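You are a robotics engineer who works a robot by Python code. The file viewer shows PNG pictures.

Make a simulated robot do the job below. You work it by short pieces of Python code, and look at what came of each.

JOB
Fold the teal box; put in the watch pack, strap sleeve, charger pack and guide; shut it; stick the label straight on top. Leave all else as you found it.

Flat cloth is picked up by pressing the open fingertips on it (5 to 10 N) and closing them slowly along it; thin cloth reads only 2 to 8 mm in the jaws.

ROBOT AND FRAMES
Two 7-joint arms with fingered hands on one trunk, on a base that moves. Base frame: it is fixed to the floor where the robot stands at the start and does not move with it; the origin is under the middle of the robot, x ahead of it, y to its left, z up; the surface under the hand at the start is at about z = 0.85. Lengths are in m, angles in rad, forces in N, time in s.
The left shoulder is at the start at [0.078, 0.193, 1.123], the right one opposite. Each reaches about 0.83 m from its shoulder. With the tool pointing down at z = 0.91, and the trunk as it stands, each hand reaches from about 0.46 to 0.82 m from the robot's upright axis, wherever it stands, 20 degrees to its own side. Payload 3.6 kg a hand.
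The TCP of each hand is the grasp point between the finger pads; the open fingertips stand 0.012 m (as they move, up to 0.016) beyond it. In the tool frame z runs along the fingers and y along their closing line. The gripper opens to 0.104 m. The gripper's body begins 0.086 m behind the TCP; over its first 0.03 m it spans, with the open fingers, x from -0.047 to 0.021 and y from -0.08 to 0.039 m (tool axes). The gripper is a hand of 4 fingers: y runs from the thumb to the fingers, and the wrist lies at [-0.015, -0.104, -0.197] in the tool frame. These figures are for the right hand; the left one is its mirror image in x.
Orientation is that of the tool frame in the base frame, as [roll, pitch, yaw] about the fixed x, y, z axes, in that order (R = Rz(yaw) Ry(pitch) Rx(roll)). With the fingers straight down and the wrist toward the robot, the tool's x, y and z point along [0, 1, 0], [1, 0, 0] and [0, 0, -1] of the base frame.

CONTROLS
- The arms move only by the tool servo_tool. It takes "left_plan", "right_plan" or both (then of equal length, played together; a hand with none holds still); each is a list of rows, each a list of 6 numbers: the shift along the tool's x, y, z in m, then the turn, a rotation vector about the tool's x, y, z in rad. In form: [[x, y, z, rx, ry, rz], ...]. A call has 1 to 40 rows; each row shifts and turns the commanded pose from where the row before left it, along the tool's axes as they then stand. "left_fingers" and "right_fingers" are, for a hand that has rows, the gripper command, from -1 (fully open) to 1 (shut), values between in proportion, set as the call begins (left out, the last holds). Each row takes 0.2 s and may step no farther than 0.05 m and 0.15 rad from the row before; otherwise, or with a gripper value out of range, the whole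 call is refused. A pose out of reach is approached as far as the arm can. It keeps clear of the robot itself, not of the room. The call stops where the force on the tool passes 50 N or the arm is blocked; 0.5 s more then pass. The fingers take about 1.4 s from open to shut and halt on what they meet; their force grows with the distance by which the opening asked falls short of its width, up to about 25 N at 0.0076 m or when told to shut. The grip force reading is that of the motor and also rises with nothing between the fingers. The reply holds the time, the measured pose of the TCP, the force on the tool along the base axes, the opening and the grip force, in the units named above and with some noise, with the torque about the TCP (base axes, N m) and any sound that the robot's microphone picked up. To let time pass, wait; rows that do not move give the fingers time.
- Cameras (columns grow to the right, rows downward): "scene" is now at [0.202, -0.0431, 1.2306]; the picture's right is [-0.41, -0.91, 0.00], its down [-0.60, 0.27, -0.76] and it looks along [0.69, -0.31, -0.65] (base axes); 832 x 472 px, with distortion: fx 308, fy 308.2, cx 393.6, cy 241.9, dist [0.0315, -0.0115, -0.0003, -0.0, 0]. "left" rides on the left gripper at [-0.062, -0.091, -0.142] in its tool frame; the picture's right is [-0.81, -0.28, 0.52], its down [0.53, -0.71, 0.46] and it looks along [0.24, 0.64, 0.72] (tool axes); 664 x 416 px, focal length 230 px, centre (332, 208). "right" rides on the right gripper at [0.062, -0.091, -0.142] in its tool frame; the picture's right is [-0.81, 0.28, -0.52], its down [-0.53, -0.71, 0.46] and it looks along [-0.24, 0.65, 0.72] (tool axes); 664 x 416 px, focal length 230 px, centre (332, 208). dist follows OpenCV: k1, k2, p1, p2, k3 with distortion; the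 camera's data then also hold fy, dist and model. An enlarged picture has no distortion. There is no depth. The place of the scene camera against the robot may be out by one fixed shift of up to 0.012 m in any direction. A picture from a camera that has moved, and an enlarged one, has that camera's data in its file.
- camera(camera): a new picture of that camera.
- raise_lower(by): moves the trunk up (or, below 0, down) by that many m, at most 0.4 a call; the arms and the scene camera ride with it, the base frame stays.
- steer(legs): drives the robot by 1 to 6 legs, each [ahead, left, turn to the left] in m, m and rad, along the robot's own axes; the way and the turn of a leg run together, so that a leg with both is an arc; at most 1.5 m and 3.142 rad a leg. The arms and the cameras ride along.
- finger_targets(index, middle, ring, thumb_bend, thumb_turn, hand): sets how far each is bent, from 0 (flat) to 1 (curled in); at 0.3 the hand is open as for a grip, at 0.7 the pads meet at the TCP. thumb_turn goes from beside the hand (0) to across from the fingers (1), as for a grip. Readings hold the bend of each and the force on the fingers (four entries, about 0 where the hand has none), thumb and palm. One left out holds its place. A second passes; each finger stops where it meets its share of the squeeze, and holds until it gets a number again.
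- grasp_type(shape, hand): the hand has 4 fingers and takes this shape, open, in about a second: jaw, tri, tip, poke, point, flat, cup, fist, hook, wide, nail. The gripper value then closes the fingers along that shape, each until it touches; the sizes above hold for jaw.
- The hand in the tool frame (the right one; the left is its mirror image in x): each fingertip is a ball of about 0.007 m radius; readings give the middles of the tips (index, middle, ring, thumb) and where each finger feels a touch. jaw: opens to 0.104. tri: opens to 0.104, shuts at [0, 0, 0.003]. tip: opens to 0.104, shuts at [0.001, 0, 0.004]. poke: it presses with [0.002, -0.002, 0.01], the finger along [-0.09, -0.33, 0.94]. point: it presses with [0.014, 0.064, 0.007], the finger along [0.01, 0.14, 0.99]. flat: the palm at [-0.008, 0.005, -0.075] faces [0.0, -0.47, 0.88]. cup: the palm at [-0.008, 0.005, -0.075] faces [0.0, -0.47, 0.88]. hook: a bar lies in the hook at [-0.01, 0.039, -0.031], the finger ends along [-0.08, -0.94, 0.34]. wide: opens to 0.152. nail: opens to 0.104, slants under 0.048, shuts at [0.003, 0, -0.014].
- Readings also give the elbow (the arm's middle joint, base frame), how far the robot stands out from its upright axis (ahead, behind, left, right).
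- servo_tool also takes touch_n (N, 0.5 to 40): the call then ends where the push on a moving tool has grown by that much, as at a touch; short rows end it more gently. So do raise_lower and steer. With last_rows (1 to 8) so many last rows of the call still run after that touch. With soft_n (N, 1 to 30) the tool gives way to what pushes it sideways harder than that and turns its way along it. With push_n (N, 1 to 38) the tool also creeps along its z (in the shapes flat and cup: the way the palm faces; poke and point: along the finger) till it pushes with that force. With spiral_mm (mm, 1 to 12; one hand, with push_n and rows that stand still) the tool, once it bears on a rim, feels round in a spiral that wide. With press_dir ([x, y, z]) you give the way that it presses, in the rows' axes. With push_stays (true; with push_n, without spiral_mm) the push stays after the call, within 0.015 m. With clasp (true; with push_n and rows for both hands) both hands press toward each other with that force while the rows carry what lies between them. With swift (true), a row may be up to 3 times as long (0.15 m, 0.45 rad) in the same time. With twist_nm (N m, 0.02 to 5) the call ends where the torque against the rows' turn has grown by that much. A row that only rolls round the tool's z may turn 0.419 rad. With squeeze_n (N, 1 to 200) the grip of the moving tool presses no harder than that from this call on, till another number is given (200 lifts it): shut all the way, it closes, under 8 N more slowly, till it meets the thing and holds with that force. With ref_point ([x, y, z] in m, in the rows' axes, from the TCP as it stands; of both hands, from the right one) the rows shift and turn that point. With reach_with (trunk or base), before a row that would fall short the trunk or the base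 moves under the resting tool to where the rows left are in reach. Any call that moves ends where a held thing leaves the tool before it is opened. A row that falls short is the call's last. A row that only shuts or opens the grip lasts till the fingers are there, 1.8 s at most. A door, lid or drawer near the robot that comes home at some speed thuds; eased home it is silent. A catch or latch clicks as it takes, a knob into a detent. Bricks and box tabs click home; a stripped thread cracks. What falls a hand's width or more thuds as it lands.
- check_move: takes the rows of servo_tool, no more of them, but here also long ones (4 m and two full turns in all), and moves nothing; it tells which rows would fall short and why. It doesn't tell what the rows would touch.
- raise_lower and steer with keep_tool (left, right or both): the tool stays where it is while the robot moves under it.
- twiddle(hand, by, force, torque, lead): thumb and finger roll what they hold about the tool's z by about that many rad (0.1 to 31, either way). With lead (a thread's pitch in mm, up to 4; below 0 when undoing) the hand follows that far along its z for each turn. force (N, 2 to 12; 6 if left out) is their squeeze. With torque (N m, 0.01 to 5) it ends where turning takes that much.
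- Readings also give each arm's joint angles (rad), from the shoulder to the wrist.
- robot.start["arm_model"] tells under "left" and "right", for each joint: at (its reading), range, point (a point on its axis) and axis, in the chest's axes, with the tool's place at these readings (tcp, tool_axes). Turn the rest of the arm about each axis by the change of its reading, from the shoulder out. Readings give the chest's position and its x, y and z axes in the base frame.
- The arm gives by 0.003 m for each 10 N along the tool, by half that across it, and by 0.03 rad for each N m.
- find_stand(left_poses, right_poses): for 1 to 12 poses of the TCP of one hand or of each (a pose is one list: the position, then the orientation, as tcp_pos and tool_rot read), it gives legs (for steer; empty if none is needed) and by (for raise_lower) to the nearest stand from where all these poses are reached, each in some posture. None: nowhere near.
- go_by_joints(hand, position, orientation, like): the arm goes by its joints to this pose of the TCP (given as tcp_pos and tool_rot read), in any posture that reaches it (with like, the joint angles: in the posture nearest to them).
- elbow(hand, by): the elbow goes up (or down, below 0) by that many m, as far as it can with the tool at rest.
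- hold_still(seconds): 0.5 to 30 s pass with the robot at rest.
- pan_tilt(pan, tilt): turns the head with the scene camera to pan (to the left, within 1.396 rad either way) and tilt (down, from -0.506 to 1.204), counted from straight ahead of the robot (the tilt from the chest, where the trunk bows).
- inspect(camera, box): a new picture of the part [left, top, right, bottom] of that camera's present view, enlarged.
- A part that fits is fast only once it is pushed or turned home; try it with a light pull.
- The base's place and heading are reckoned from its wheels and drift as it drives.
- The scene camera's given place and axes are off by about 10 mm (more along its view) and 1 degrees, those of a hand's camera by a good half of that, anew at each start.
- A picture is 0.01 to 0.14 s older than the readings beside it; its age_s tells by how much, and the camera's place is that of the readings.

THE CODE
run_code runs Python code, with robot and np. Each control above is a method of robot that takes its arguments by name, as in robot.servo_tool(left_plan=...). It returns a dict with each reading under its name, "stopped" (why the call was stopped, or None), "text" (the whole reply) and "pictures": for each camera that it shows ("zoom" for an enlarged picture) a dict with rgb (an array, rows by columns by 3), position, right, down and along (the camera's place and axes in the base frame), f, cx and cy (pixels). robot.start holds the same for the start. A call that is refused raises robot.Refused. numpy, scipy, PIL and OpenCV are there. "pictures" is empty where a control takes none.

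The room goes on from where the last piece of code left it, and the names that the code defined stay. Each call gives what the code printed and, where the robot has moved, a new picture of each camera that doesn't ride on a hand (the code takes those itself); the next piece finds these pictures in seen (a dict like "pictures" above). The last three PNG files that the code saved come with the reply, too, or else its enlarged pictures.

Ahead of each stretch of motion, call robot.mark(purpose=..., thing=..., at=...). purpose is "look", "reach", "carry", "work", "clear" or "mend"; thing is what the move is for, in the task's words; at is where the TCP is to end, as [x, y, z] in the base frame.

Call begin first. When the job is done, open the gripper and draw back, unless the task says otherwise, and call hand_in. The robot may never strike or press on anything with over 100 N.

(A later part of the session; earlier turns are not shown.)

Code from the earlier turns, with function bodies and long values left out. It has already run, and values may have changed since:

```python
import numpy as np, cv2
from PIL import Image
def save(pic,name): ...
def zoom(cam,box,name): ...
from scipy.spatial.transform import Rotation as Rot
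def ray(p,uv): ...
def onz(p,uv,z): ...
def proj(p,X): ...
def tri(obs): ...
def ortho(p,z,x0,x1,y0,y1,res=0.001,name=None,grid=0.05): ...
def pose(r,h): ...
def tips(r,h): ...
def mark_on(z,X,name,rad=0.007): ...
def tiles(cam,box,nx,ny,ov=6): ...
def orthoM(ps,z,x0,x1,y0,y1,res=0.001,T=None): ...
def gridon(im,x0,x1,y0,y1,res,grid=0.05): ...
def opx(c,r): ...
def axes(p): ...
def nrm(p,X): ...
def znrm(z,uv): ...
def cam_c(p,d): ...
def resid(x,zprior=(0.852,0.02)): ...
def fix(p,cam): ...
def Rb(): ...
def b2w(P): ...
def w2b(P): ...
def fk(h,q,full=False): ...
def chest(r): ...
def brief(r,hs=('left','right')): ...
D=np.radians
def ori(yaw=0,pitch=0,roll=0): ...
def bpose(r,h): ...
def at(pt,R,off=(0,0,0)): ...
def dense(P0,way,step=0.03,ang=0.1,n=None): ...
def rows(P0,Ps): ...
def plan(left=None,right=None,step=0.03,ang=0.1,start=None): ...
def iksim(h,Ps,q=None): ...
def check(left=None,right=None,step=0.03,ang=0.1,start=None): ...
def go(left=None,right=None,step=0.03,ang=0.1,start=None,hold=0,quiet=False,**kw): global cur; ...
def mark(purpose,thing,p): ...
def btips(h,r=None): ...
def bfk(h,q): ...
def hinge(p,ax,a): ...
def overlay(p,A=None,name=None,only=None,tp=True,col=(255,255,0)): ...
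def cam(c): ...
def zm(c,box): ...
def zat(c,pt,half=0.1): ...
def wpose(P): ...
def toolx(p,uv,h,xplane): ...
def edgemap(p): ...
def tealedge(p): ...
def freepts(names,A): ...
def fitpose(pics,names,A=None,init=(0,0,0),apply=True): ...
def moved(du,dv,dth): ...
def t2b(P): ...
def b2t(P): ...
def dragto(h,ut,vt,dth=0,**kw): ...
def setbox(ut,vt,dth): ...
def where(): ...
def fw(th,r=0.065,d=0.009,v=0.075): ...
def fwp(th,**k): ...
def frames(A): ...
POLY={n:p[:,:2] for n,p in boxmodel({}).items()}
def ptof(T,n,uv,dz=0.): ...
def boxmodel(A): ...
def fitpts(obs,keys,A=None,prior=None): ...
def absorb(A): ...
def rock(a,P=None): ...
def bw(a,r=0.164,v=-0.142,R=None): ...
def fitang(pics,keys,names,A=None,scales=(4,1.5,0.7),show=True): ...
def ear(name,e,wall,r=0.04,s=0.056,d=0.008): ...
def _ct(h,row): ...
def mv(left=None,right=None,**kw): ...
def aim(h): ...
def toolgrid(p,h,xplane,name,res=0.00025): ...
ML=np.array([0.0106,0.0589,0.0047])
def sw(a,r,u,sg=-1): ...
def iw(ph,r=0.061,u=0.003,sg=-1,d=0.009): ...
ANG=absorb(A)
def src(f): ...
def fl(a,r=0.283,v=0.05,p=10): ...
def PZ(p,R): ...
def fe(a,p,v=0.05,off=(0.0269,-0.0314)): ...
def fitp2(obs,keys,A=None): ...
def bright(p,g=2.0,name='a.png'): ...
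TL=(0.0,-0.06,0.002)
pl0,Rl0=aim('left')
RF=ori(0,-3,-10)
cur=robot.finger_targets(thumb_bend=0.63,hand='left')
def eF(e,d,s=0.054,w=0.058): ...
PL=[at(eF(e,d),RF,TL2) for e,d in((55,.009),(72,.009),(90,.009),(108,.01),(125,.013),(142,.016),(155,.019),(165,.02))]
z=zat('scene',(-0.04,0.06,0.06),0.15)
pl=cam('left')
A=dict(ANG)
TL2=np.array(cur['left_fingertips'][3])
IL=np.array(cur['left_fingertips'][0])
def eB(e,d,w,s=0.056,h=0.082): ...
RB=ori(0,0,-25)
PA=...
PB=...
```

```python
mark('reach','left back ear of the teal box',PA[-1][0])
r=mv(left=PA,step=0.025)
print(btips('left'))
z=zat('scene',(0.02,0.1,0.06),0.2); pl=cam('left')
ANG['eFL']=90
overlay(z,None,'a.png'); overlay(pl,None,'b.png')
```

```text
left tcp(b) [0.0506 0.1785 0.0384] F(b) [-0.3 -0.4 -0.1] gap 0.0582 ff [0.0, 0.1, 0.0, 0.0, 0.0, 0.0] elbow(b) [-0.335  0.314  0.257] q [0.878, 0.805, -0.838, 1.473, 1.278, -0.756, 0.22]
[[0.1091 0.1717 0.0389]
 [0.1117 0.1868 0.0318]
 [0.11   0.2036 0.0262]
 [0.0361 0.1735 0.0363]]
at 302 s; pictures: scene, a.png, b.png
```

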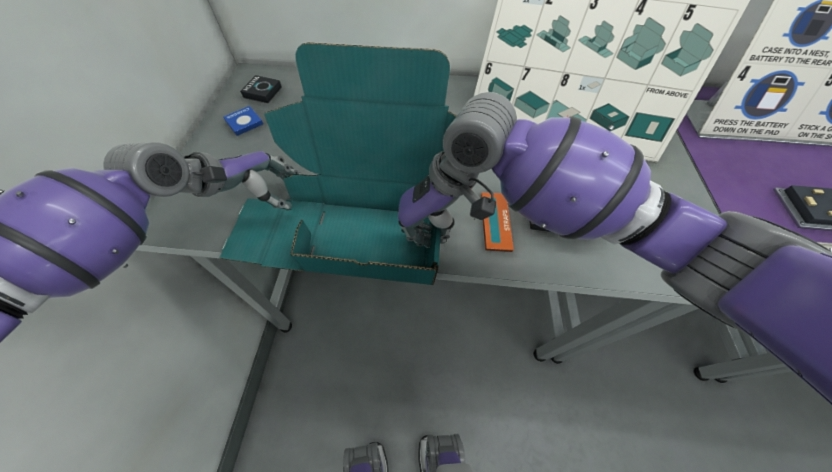

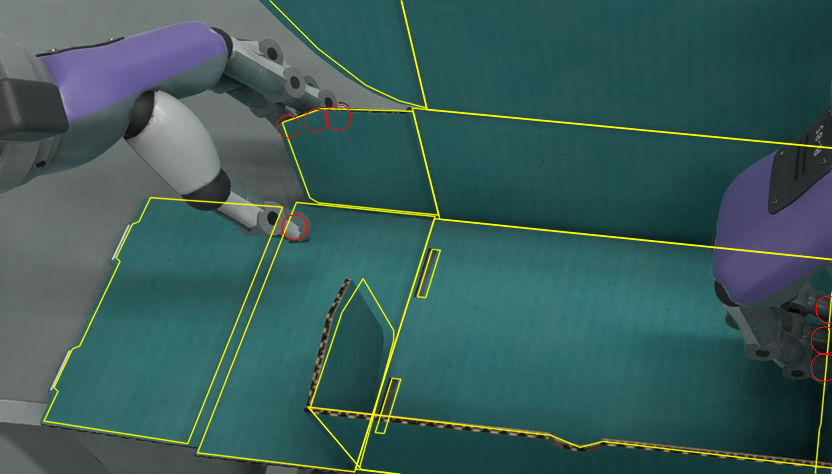

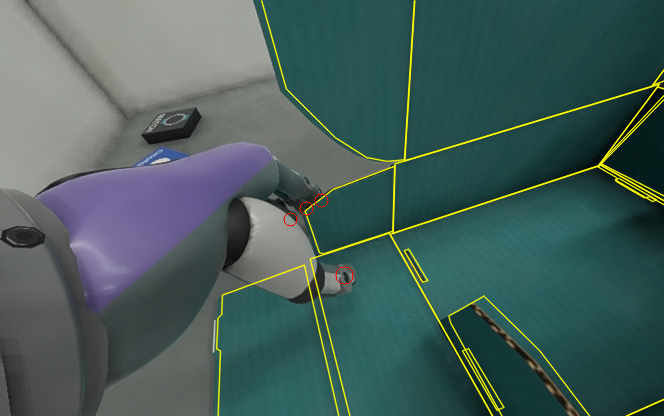

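```python
ANG['eFL']=84
mark('work','left back ear of the teal box',PB[-1][0])
r=mv(left=PB,step=0.018,hold=1)
print(btips('left'),cur['left_touch'])
z=zat('scene',(0.02,0.06,0.06),0.17); pl=cam('left')
A=dict(ANG); A['eBL']=164
overlay(z,A,'a.png'); overlay(pl,A,'b.png')
```

```text
left tcp(b) [-0.0074  0.0699  0.0577] F(b) [-1.1  0.2 -0.3] gap 0.0573 ff [0.1, 1.1, 0.1, 0.1, 0.3, 0.1] elbow(b) [-0.323  0.301  0.246] q [0.906, 0.747, -1.014, 1.96, 0.642, -1.147, 0.862]
[[ 0.0508  0.0632  0.0521]
 [ 0.0518  0.0803  0.0473]
 [ 0.0514  0.0973  0.0479]
 [-0.0222  0.0656  0.0555]] [None, [0.009, 0.0746, -0.0122], None, None]
at 306 s; pictures: scene, a.png, b.png
```

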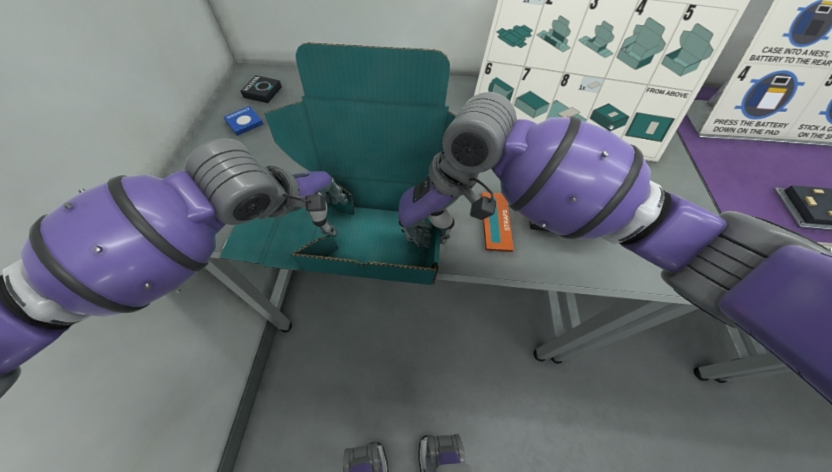

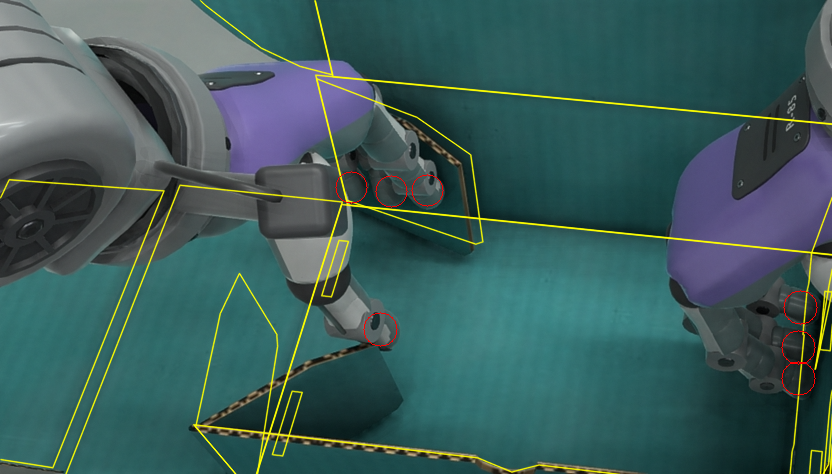

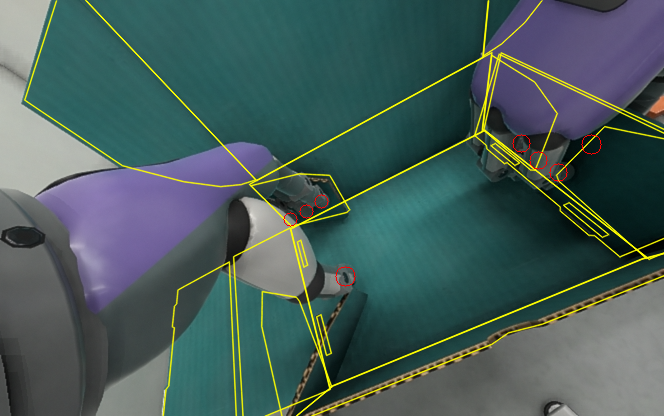

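```python
p0,R0=aim('left')
RE=ori(5,8,-4)
P1=[PZ(p0+np.array([0.0075,0.001,0]),R0)]
r=mv(left=P1,step=0.008); print(cur['left_touch'])
z=zat('scene',(0.02,0.06,0.06),0.17); A=dict(ANG); A['eBL']=168; overlay(z,A,'c.png')
P2=[at((0.034,0.085,0.06),ori(0,-6,-9),IL),at((0.026,0.108,0.085),ori(1,-6,-7),IL),at((0.022,0.108,0.108),ori(3,0,-5),ML)]
mark('reach','left back ear of the teal box',P2[-1][0])
r=mv(left=P2,step=0.015,quiet=True)
P3=[at((0.019,0.114,0.118),ori(5,4,-4),ML)]
r=mv(left=P3,step=0.004,left_fingers=-1,hold=2)
print(btips('left'))
z=zat('scene',(0.02,0.06,0.06),0.17); pl=cam('left')
ANG['eBL']=88
overlay(z,None,'a.png'); overlay(pl,None,'b.png')
```

```text
left tcp(b) [0.0011 0.0714 0.0568] F(b) [-0.5  0.2 -0.9] gap 0.0573 ff [0.1, 1.2, 0.0, 0.1, 0.2, 0.0] elbow(b) [-0.318  0.297  0.244] q [0.92, 0.73, -1.012, 1.927, 0.654, -1.14, 0.841]
[None, [0.0099, 0.0738, -0.0123], None, None]
left tcp(b) [-0.0385  0.0983  0.1192] F(b) [ 0.8 -0.7  0.3] gap 0.1038 ff [0.0, 0.0, 0.0, 0.0, 0.0, 0.1] elbow(b) [-0.353  0.328  0.272] q [0.892, 0.892, -0.983, 2.274, 0.459, -1.316, 1.051]
[[ 0.0193  0.0966  0.1211]
 [ 0.0191  0.1138  0.1183]
 [ 0.0192  0.1314  0.1214]
 [-0.0978  0.093   0.113 ]]
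at 310 s; pictures: scene, c.png, a.png, b.png
```

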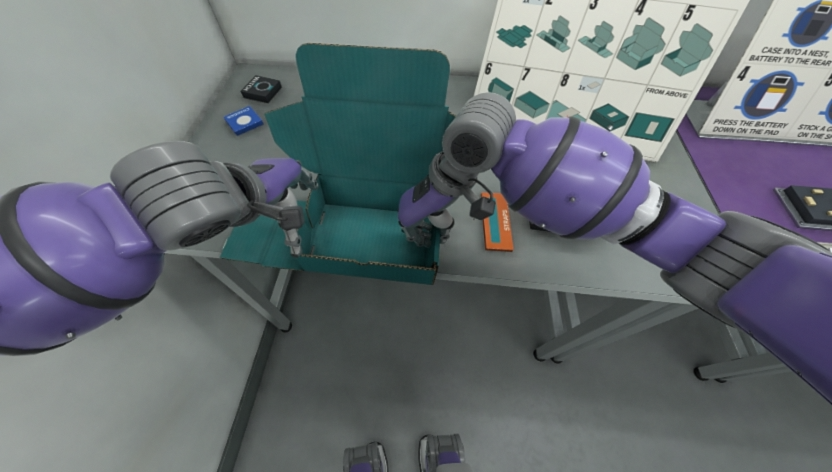

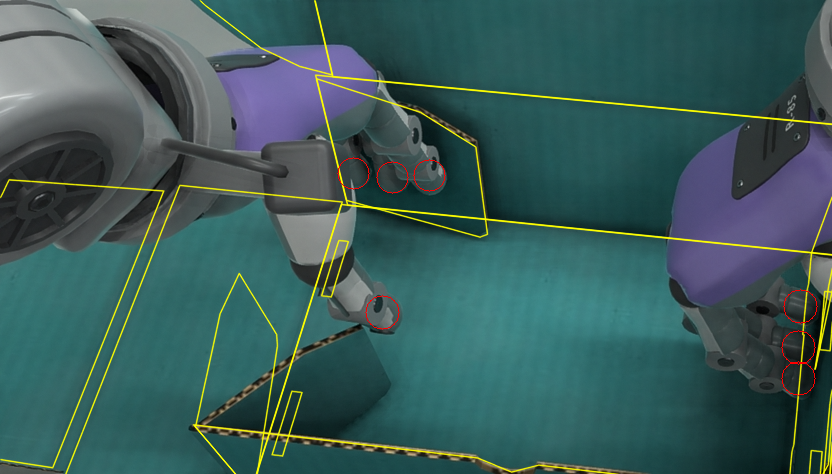

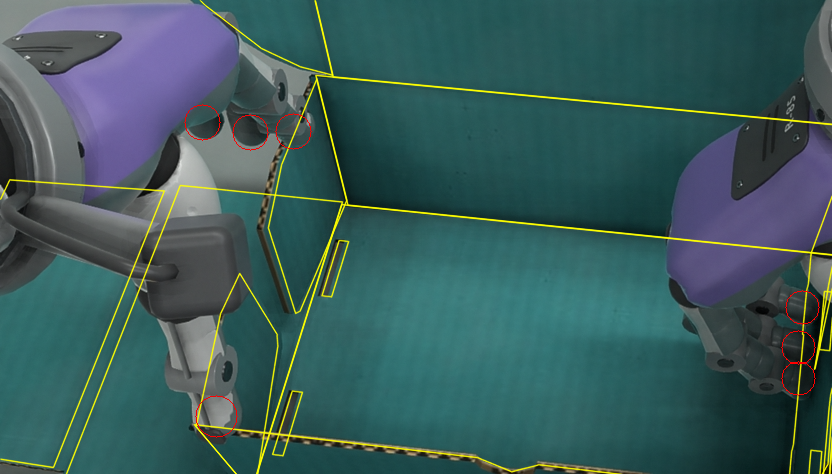

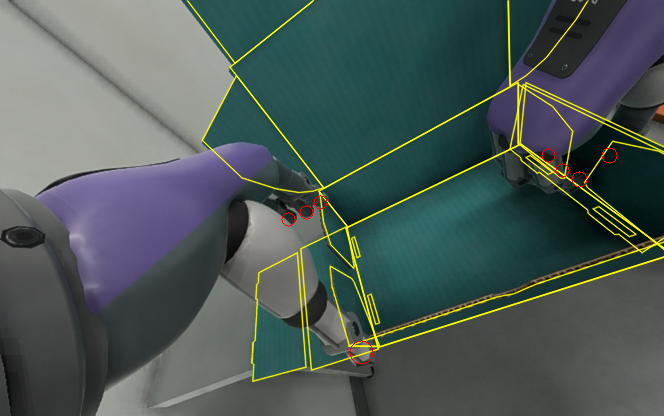

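```python
zs=zat('scene',(0.02,0.115,0.085),0.055); zl=zat('left',(0.02,0.115,0.08),0.05)
A=dict(ANG); A['eBL']=85
overlay(zs,A,'a.png',only=['eBL','eFL']); im=overlay(zl,A,None,only=['eBL','eFL']); Image.fromarray(im).point(lambda x:int(255*(x/255)**0.7)).save('b.png'); bright(zl,1.4,'c.png')
print(POLY['eBL'])
```

```text
[[0.0797 0.115 ]
 [0.0797 0.183 ]
 [0.083  0.187 ]
 [0.137  0.187 ]
 [0.149  0.163 ]
 [0.153  0.115 ]]
at 310 s; pictures: a.png, b.png, c.png
```

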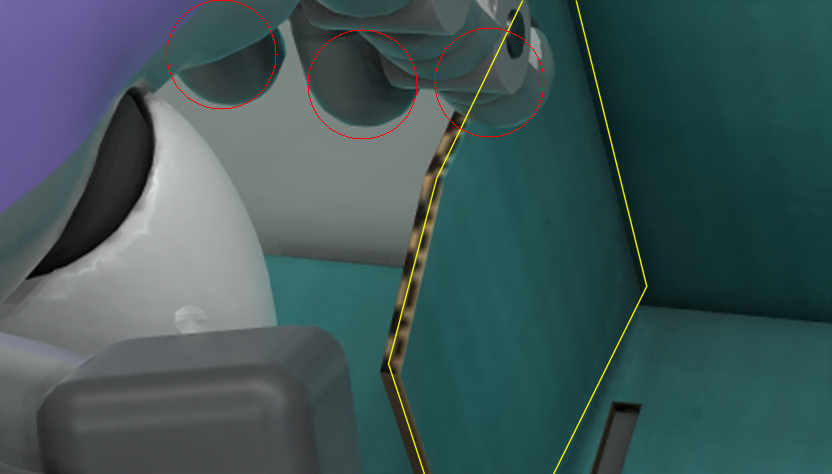

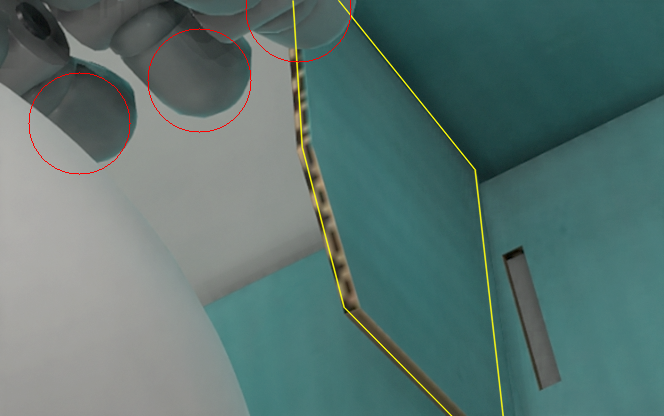

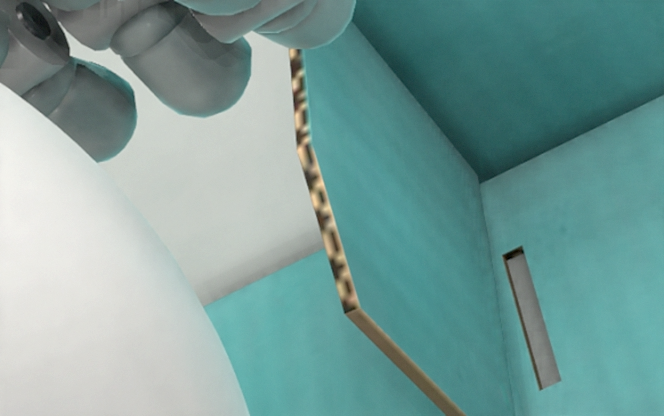

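```python
for a,b in(((433,176),(305,148)),((391,371),(351,310))):
    X,e=tri([(zs,a),(zl,b)]); print(np.round(w2b(X)*1000,1),np.round(np.array(e)*1000,1))
ANG['eBL']=85; T=frames(ANG); print(ptof(T,'eBL',(0.149,0.163)),ptof(T,'eBL',(0.137,0.187)))
ML2=np.array(cur['left_fingertips'][1]); RE=ori(5,10,-4); print(ML2)
pr0,Rr0=bpose(cur,'right'); print(pr0,np.round(Rot.from_matrix(Rr0@ori(90,-21).T).as_rotvec()*57.3,1))
PL=[at((0.0175,0.1195,0.10),ori(5,8,-4),ML2),at((0.0175,0.1203,0.0835),RE,ML2)]
PR=[PZ((pr0[0],-0.1045,0.045),ori(90,-8))]
mark('reach','left back ear of the teal box',PL[-1][0])
r=mv(left=PL,right=PR,step=0.01,ang=0.06,right_fingers=0.42,hold=1)
print(btips('left'),btips('right'))
zs=zat('scene',(0.02,0.115,0.085),0.055); zl=zat('left',(0.02,0.115,0.08),0.05); z=zat('scene',(0.0,0.0,0.06),0.2)
overlay(zs,None,'a.png',only=['eBL']); overlay(zl,None,'b.png',only=['eBL']); overlay(z,None,'c.png')
```

```text
[ 38.2 120.1  76.1] [0.5 0.5]
[  4.6 116.6  76.9] [0.1 0.1]
[0.0366 0.1192 0.0782] [0.0116 0.1213 0.0688]
[0.0109 0.0585 0.0044]
[-0.0081 -0.1109  0.0437] [ 0.2 -1.   0.6]
left tcp(b) [-0.0411  0.105   0.0789] F(b) [ 0.7 -0.9  0.5] gap 0.1038 ff [0.0, 0.0, 0.0, 0.0, 0.0, 0.0] elbow(b) [-0.38   0.326  0.256] q [0.74, 0.915, -1.012, 2.241, 0.202, -1.155, 1.121]
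right tcp(b) [-0.0097 -0.1051  0.0443] F(b) [0.4 0.5 0.6] gap 0.0301 ff [1.0, 0.1, 0.1, 0.0, 0.0, 0.1] elbow(b) [-0.145 -0.422  0.224] q [0.843, 0.635, -0.855, 1.848, 1.077, -1.309, -0.478]
[[ 0.0163  0.104   0.0863]
 [ 0.0161  0.1213  0.0837]
 [ 0.0156  0.1388  0.087 ]
 [-0.0994  0.099   0.067 ]] [[-0.0161 -0.0832  0.0368]
 [ 0.0009 -0.0812  0.0363]
 [ 0.0176 -0.0824  0.0408]
 [-0.0096 -0.129   0.045 ]]
at 312 s; pictures: scene, a.png, b.png, c.png
```

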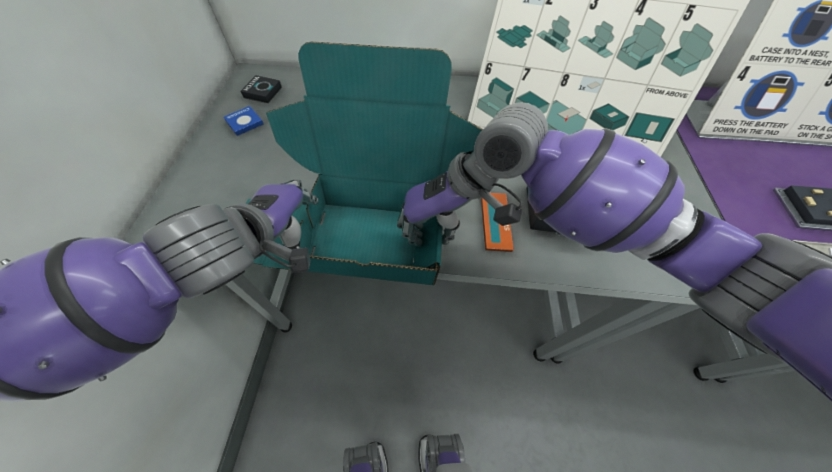

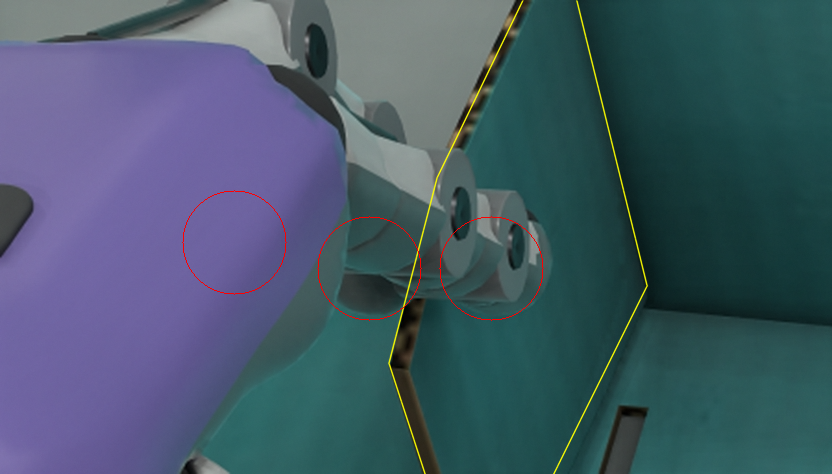

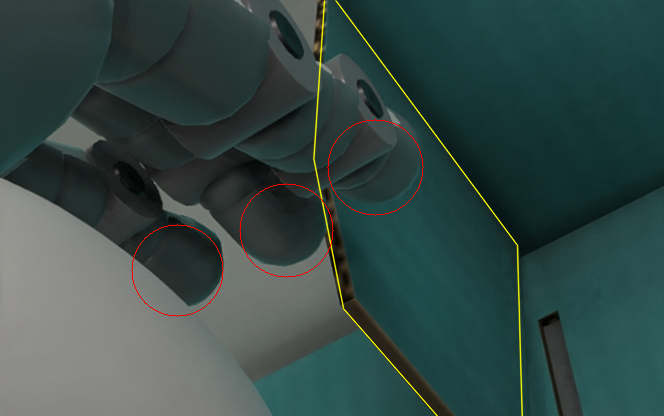

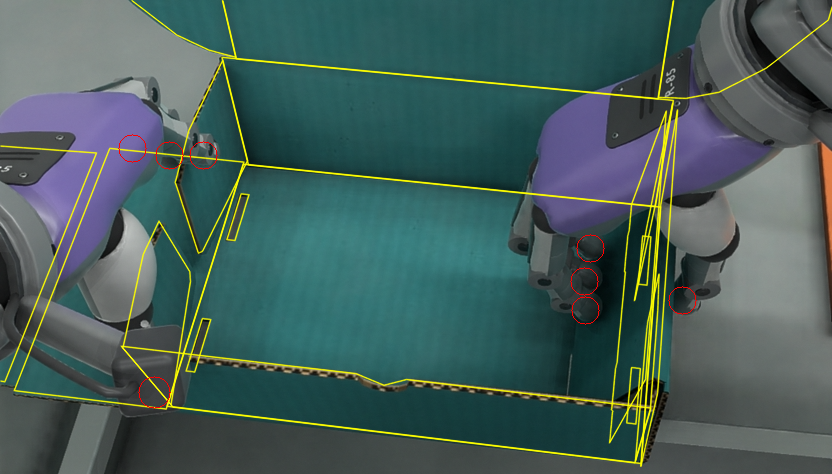

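```python
p0,R0=aim('left'); t0=btips('left')[1]
PL=[PZ(p0+np.array(t)-t0,R0) for t in((0.018,0.119,0.0805),(0.0175,0.119,0.078),(0.014,0.119,0.075),(0.0102,0.119,0.0718))]
mark('work','back wall of the teal box',PL[-1][0])
r=mv(left=PL,step=0.004,hold=2)
print(btips('left'),cur['left_touch']); brief(cur,['right'])
zl=zat('left',(0.02,0.115,0.08),0.05); z=zat('scene',(0.03,0.0,0.12),0.3); pl=cam('left')
A=dict(ANG); A.update(du=0,dv=-1,yaw=0,B=89,lid=2)
A=fitang([z,pl],['du','dv','yaw','B','lid'],['F','flap','wR','wL'],A)
overlay(z,A,'a.png'); overlay(zl,A,'b.png',only=['eBL'])
```

```text
left tcp(b) [-0.0465  0.1018  0.0685] F(b) [-1.6  0.1  2.5] gap 0.1043 ff [0.0, 3.3, 0.0, 0.0, 0.1, 0.0] elbow(b) [-0.386  0.326  0.249] q [0.707, 0.908, -1.021, 2.236, 0.152, -1.14, 1.136]
[[ 0.0108  0.1009  0.0763]
 [ 0.0103  0.118   0.0743]
 [ 0.0101  0.1357  0.0771]
 [-0.1047  0.0957  0.0562]] [None, [0.01, 0.0605, 0.0117], None, None]
right tcp(b) [-0.01   -0.1053  0.0443] F(b) [ 0.1  0.6 -0.3] gap 0.0303 ff [0.2, 0.8, 0.0, 0.1, 0.2, 0.0] elbow(b) [-0.145 -0.422  0.224] q [0.843, 0.635, -0.855, 1.848, 1.079, -1.309, -0.478]
{'du': 0.0, 'dv': -0.6, 'yaw': 0.5, 'B': 89.4, 'lid': 0.8} inliers 119 of 353
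at 314 s; pictures: scene, a.png, b.png
```

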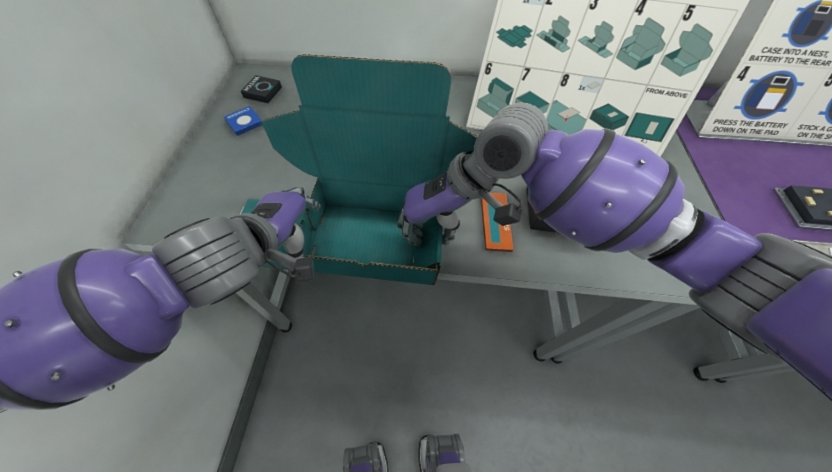

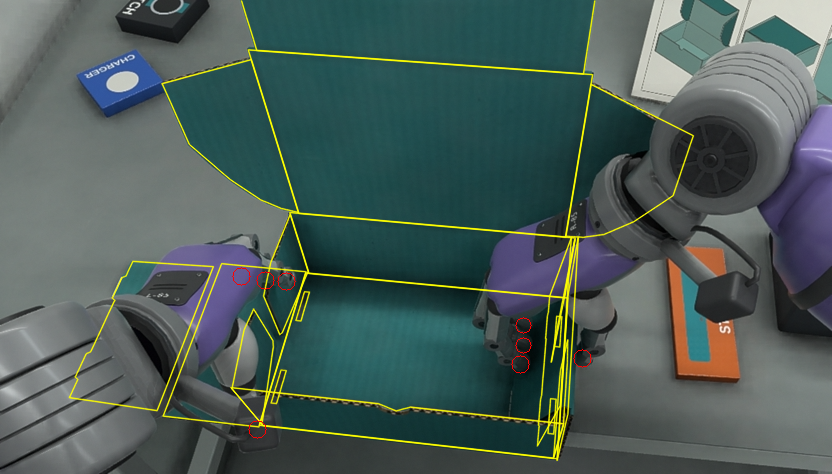

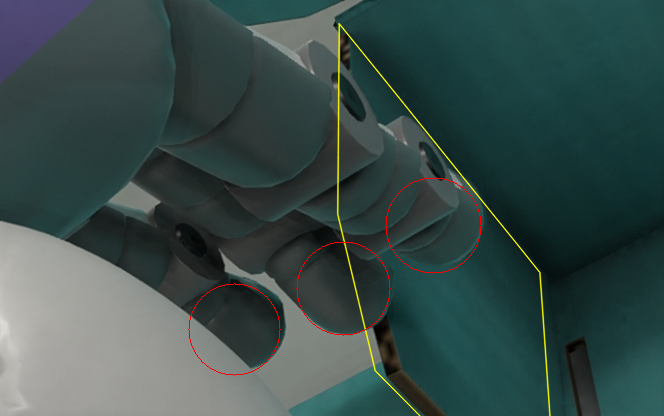

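```python
A=absorb(A); ANG.update(A)
mark('work','front wall of the teal box',bpose(cur,'left')[0])
cur=robot.finger_targets(thumb_bend=0.42,hand='left'); brief(cur); print(btips('left'),cur['left_touch'])
z=zat('scene',(0.03,0.0,0.12),0.3); z1=zat('scene',(-0.06,-0.1,0.06),0.04); pl=cam('left')
A=dict(ANG); A.update(du=0,dv=0,yaw=0,F=89)
A=fitang([z,pl],['du','dv','yaw','B','lid','F'],['F','flap','wR','wL'],A)
overlay(z,A,'a.png'); save(z1,'b.png')
```

```text
left tcp(b) [-0.0458  0.1029  0.0683] F(b) [-2.   1.2  2.5] gap 0.0875 ff [0.1, 3.1, 0.1, 0.0, 0.5, 0.0] elbow(b) [-0.383  0.33   0.249] q [0.707, 0.909, -1.021, 2.236, 0.152, -1.14, 1.136]
right tcp(b) [-0.0109 -0.1047  0.0444] F(b) [0.1 0.9 0.6] gap 0.0308 ff [0.5, 0.4, 0.0, 0.0, 0.3, 0.0] elbow(b) [-0.149 -0.42   0.224] q [0.843, 0.635, -0.855, 1.848, 1.079, -1.309, -0.478]
[[ 0.0115  0.1014  0.0761]
 [ 0.0115  0.1185  0.0735]
 [ 0.0111  0.1362  0.0769]
 [-0.0879  0.0958  0.0562]] [None, [0.0115, 0.0618, 0.0119], None, [-0.0044, -0.037, 0.0051]]
{'du': 0.3, 'dv': -0.2, 'yaw': 0.0, 'B': 89.4, 'lid': 0.8, 'F': 88.1} inliers 124 of 354
at 315 s; pictures: scene, a.png, b.png
```

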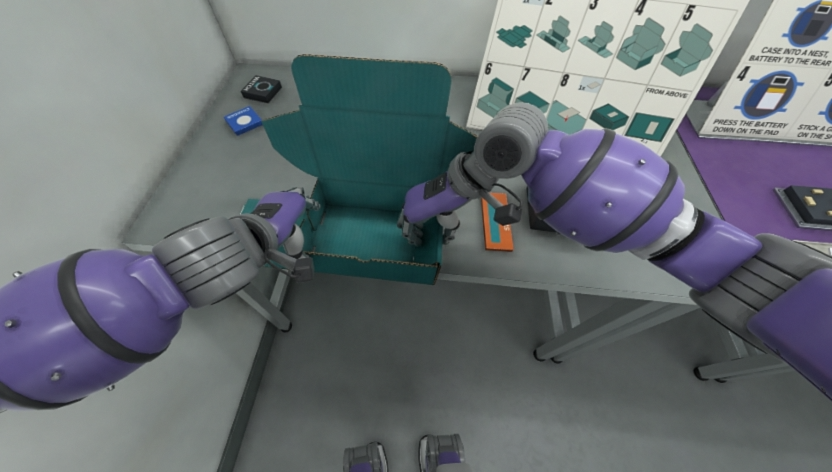

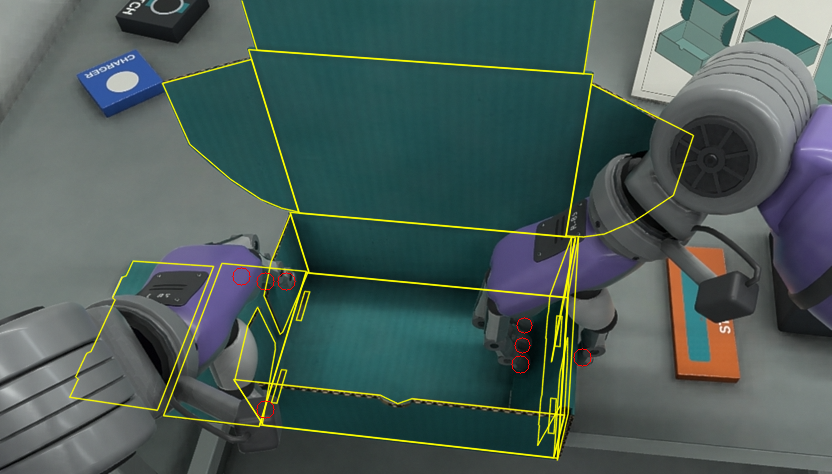

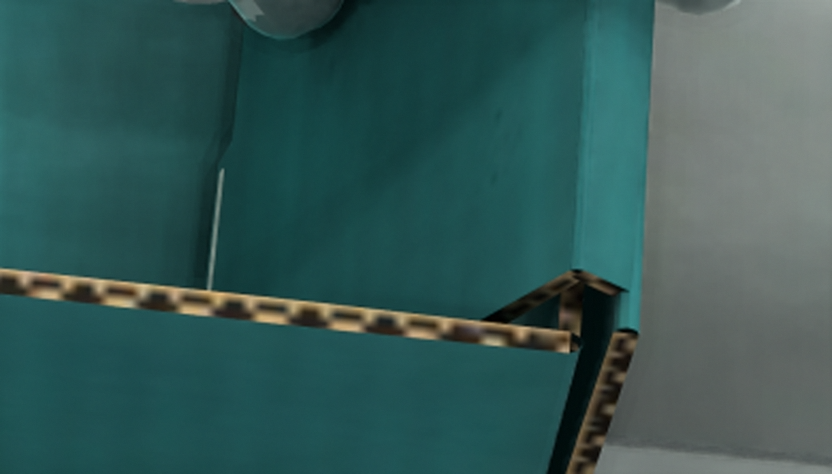

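```python
A=absorb(A); ANG.update(A)
pr0,Rr0=aim('right')
PR=[PZ((pr0[0],-0.1145,0.043),ori(90,-6))]
mark('work','right side wall of the teal box',PR[-1][0])
r=mv(right=PR,step=0.004,ang=0.06,right_fingers=1,squeeze_n=18,hold=4)
brief(cur,['left']); print(btips('right'),cur['right_touch']); print([l for l in r['text'].split('\n') if 'ound' in l or 'lick' in l])
z=zat('scene',(0.0,0.0,0.06),0.2); z1=zat('scene',(-0.06,-0.1,0.06),0.04); zl=zat('left',(-0.0,-0.11,0.03),0.1)
overlay(z,None,'a.png'); save(z1,'b.png'); bright(zl,1.4,'c.png')
```

```text
STOPPED: stopped in row 4 (left hand): the held thing left the tool; the commanded pose is now the measured one
right tcp(b) [-0.0107 -0.1093  0.0438] F(b) [0.6 0.  0.2] gap 0.0177 ff [6.9, 1.7, 0.2, 0.1, 8.5, 0.1] elbow(b) [-0.155 -0.431  0.224] q [0.819, 0.665, -0.834, 1.854, 1.112, -1.276, -0.517]
STOPPED: stopped in row 4 (left hand): the held thing left the tool; the commanded pose is now the measured one
left tcp(b) [-0.0452  0.1027  0.0682] F(b) [ 0.1 -0.9  0.7] gap 0.0895 ff [0.0, 0.0, 0.0, 0.1, 0.3, 0.0] elbow(b) [-0.382  0.329  0.247] q [0.707, 0.908, -1.021, 2.234, 0.152, -1.141, 1.136]
[[-0.0168 -0.0971  0.0388]
 [ 0.0005 -0.0959  0.0399]
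 [ 0.0163 -0.0955  0.0424]
 [-0.0117 -0.1166  0.0446]] [[0.0061, 0.0083, 0.0036], [-0.0115, 0.0083, 0.0032], None, [0.0011, -0.0003, -0.0009]]
[]
at 317 s; pictures: scene, a.png, b.png, c.png
```

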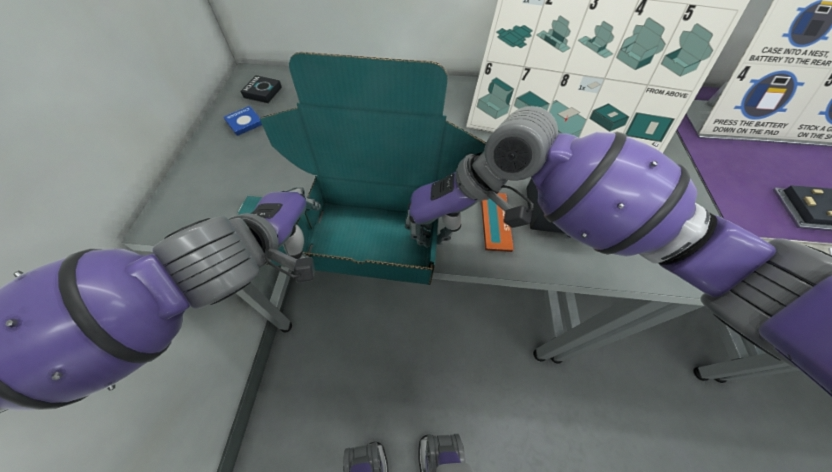

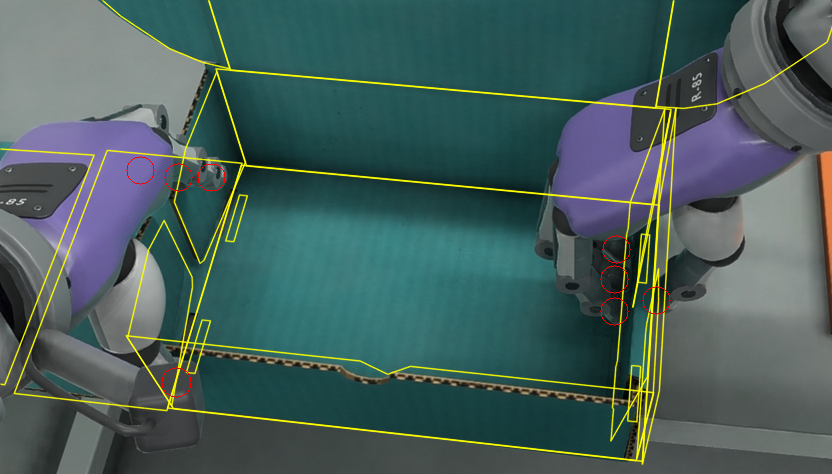

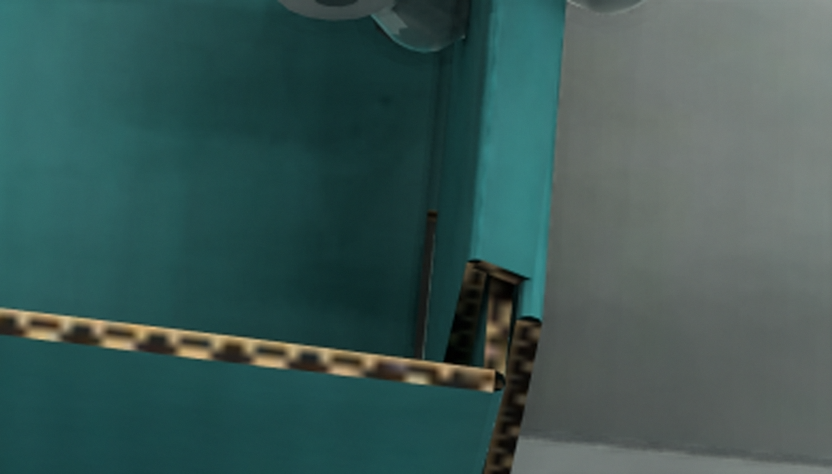

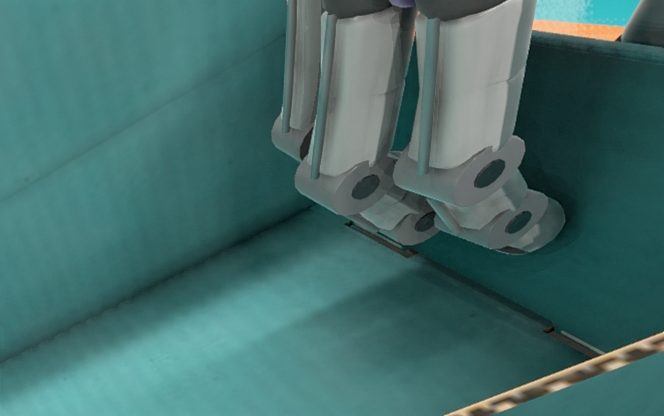

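```python
print(r['text'][-700:])
z=zat('scene',(0.03,0.0,0.12),0.3); pl=cam('left'); pr=cam('right')
for F0 in (84,87):
    A=dict(ANG); A.update(du=-1,dv=8,yaw=0,F=F0)
    A=fitang([z,pl,pr],['du','dv','yaw','B','lid','F'],['F','flap','wR','wL'],A)
zt=zat('left',(0.0,-0.104,0.003),0.06); zl=zat('left',(0.02,0.115,0.07),0.05)
overlay(z,A,'a.png'); bright(zt,1.5,'b.png'); bright(zl,1.5,'c.png')
```

```text
0.001, -0.0074, 0.0001]]
right_touch: [[0.0061, 0.0083, 0.0036], [-0.0115, 0.0083, 0.0032], -, [0.0011, -0.0003, -0.0009]]
right_joint angles: [0.819, 0.665, -0.834, 1.854, 1.112, -1.276, -0.517]
right_elbow: [0.1597, -0.577, 1.0754]
right joints allow a turn about the tool's z of: [2.443, -2.967]
trunk travel left (down, up): [-0.505, 0.031]
robot x, y, heading: [-0.0211, -0.209, -0.002]
stands out: [0.487, 0.26, 0.496, 0.445]
chest position: [-0.0131, -0.2072, 1.2877]
chest axes: [[0.9691, 0.0004, -0.2465], [-0.0004, 1.0, -0.0001], [0.2465, 0.0002, 0.9691]]
head pan, tilt: [-0.101, 1.051]
stopped in row 4 (left hand): the held thing left the tool; the commanded pose is now the measured one
{'du': -1.1, 'dv': 6.1, 'yaw': -1.0, 'B': 87.0, 'lid': 3.2, 'F': 86.6} inliers 144 of 528
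{'du': -2.0, 'dv': 6.5, 'yaw': -1.1, 'B': 86.3, 'lid': 3.8, 'F': 87.3} inliers 142 of 528
at 317 s; pictures: a.png, b.png, c.png
```

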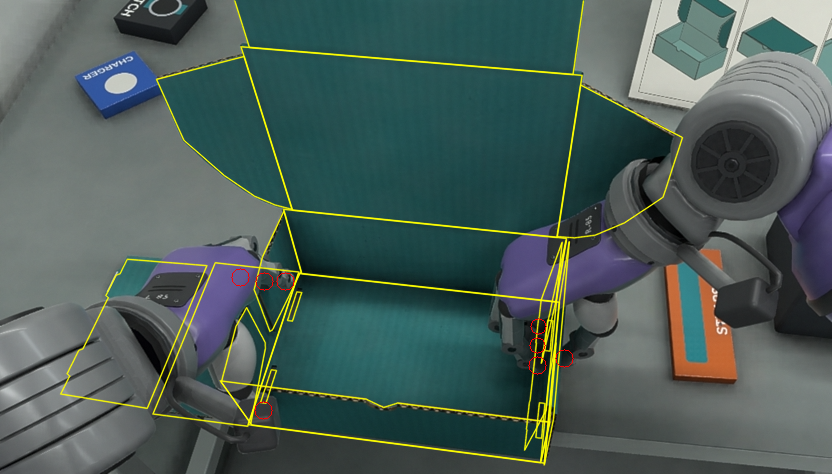

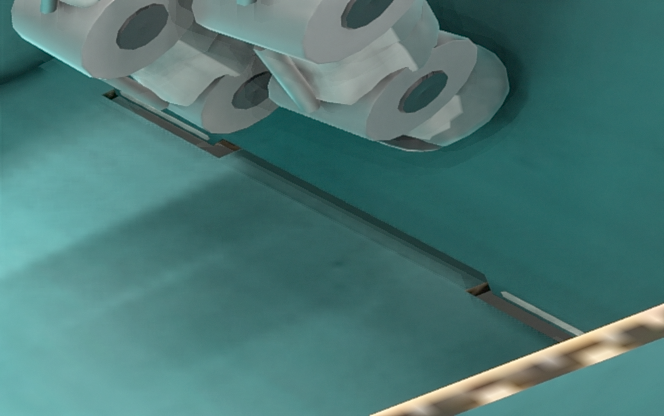

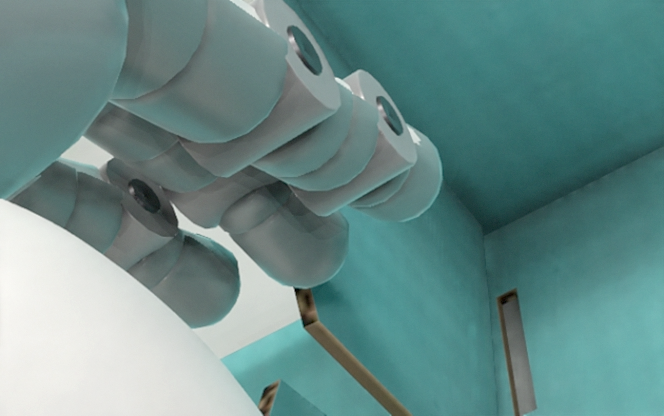

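```python
A=dict(ANG); A.update(du=-0.5,dv=6.3,yaw=-1.1,B=87,lid=3,F=85); A=absorb(A); ANG.update(A); ANG.update(oR=90.5,tR=67,iR=113)
pl0,Rl0=aim('left'); pr0,Rr0=aim('right')
mark('work','right side wall of the teal box',pr0+np.array([0,0,-0.008]))
r=mv(left=[PZ(pl0+np.array([0.0045,0,0]),Rl0)],right=[PZ(pr0,Rr0)],step=0.003,right_fingers=1,squeeze_n=200,hold=1)
z1=zat('scene',(-0.06,-0.1,0.06),0.04); save(z1,'a.png')
def sounds(r): print([l for l in r['text'].split('\n') if any(k in l.lower() for k in('sound','click','heard','thud','crack','microph'))])
sounds(r)
r=mv(right=[PZ(pr0+np.array([0,0,-0.009]),Rr0)],step=0.003,hold=2,touch_n=28); sounds(r); brief(cur,['left']); print(btips('right'),cur['right_touch'])
z1=zat('scene',(-0.06,-0.1,0.06),0.04); zt=zat('left',(0.0,-0.11,0.003),0.06)
save(z1,'b.png'); bright(zt,1.5,'c.png')
```

```text
left tcp(b) [-0.0424  0.0958  0.0696] F(b) [ 0.5 -0.9 -0.5] gap 0.0999 ff [0.0, 0.2, 0.0, 0.1, 0.0, 0.0] elbow(b) [-0.388  0.315  0.249] q [0.716, 0.901, -1.019, 2.222, 0.164, -1.14, 1.127]
right tcp(b) [-0.0049 -0.1171  0.0443] F(b) [1.6 0.3 1.2] gap 0.0099 ff [16.3, 4.6, 1.5, 0.0, 21.7, 0.1] elbow(b) [-0.146 -0.44   0.224] q [0.819, 0.665, -0.834, 1.854, 1.11, -1.276, -0.515]
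[]
right tcp(b) [-0.0078 -0.1162  0.0417] F(b) [-2.7 -3.2 19.3] gap 0.0109 ff [12.3, 7.1, 1.9, 0.0, 24.5, 0.1] elbow(b) [-0.143 -0.439  0.223] q [0.813, 0.663, -0.834, 1.848, 1.112, -1.267, -0.524]
[]
left tcp(b) [-0.044   0.0964  0.0685] F(b) [0.5 0.3 0.5] gap 0.1006 ff [0.0, 0.1, 0.1, 0.1, 0.1, 0.0] elbow(b) [-0.386  0.316  0.249] q [0.714, 0.899, -1.021, 2.22, 0.162, -1.138, 1.127]
[[-0.0131 -0.1067  0.0381]
 [ 0.0027 -0.1062  0.0383]
 [ 0.0197 -0.1057  0.0421]
 [-0.0092 -0.1241  0.0415]] [[0.0054, 0.0063, 0.0027], [-0.0103, 0.0062, 0.002], [-0.0275, 0.0046, -0.0008], [0.0015, -0.0028, 0.001]]
at 319 s; pictures: scene, a.png, b.png, c.png
```

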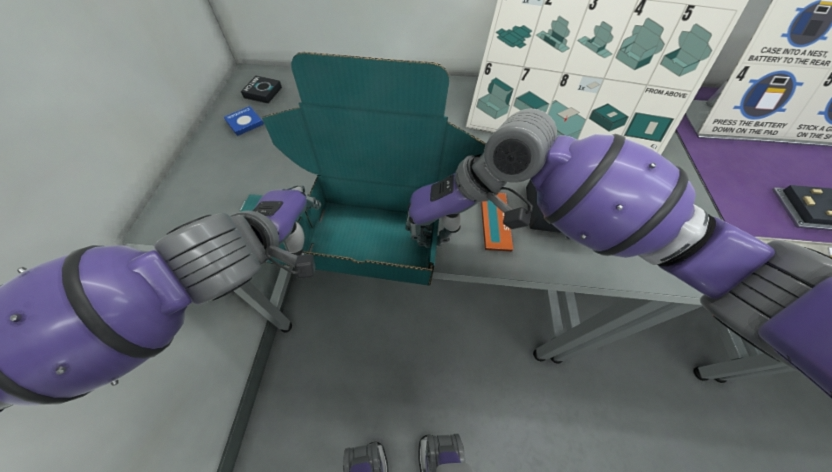

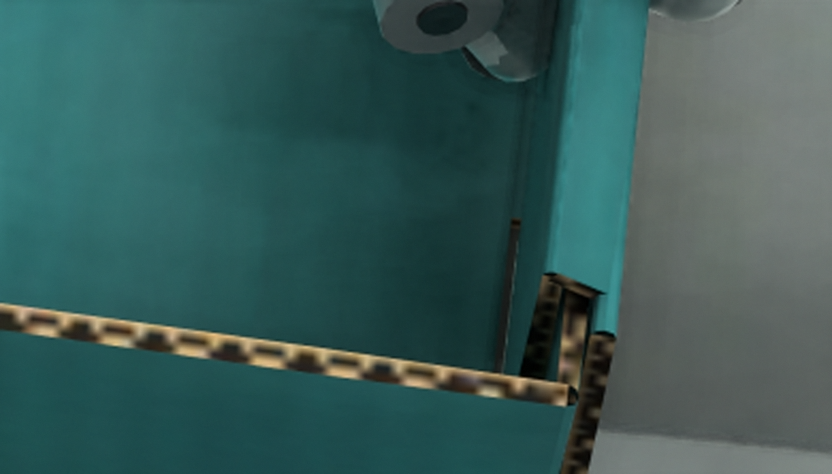

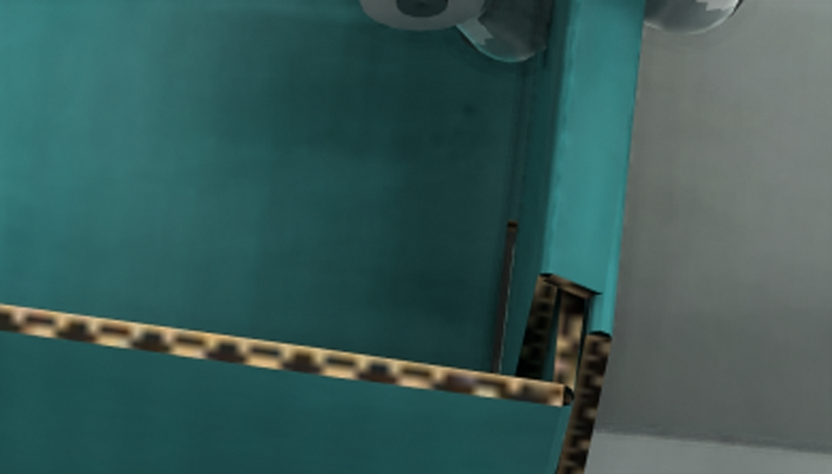

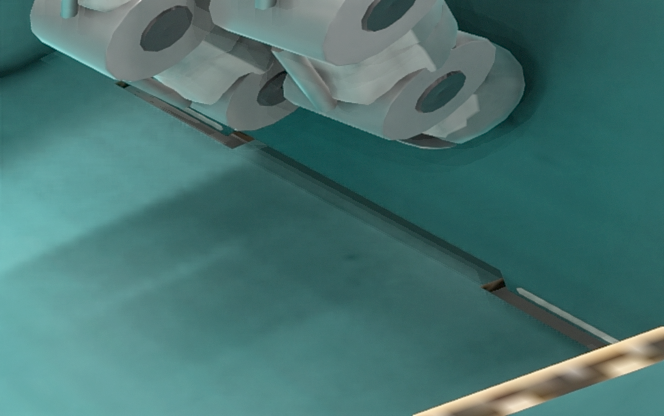

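```python
z=zat('scene',(0.03,0.0,0.12),0.3); pl=cam('left'); pr=cam('right')
A=dict(ANG); A.update(du=2,dv=1,yaw=-1.5,F=84.5,B=85,lid=2)
A=fitang([z,pl,pr],['du','dv','yaw','B','lid'],['F','flap','wR','wL'],A)
zs=zat('scene',(0.02,0.115,0.075),0.055); zl=zat('left',(0.02,0.115,0.07),0.05)
overlay(z,A,'a.png'); overlay(zs,A,'b.png',only=['eBL','s1L','base']); im=overlay(zl,A,None,only=['eBL','s1L','base']); Image.fromarray(im).point(lambda x:int(255*(x/255)**0.7)).save('c.png')
print(btips('left'),cur['left_bend'],cur['left_shape'])
```

```text
{'du': 2.0, 'dv': -0.7, 'yaw': -1.0, 'B': 89.5, 'lid': 0.2} inliers 170 of 527
[[ 0.0133  0.096   0.0761]
 [ 0.013   0.1131  0.0736]
 [ 0.0123  0.1308  0.077 ]
 [-0.1     0.0887  0.0576]] [0.3, 0.3, 0.3, 0.37, 0.97] fingers
at 319 s; pictures: a.png, b.png, c.png
```

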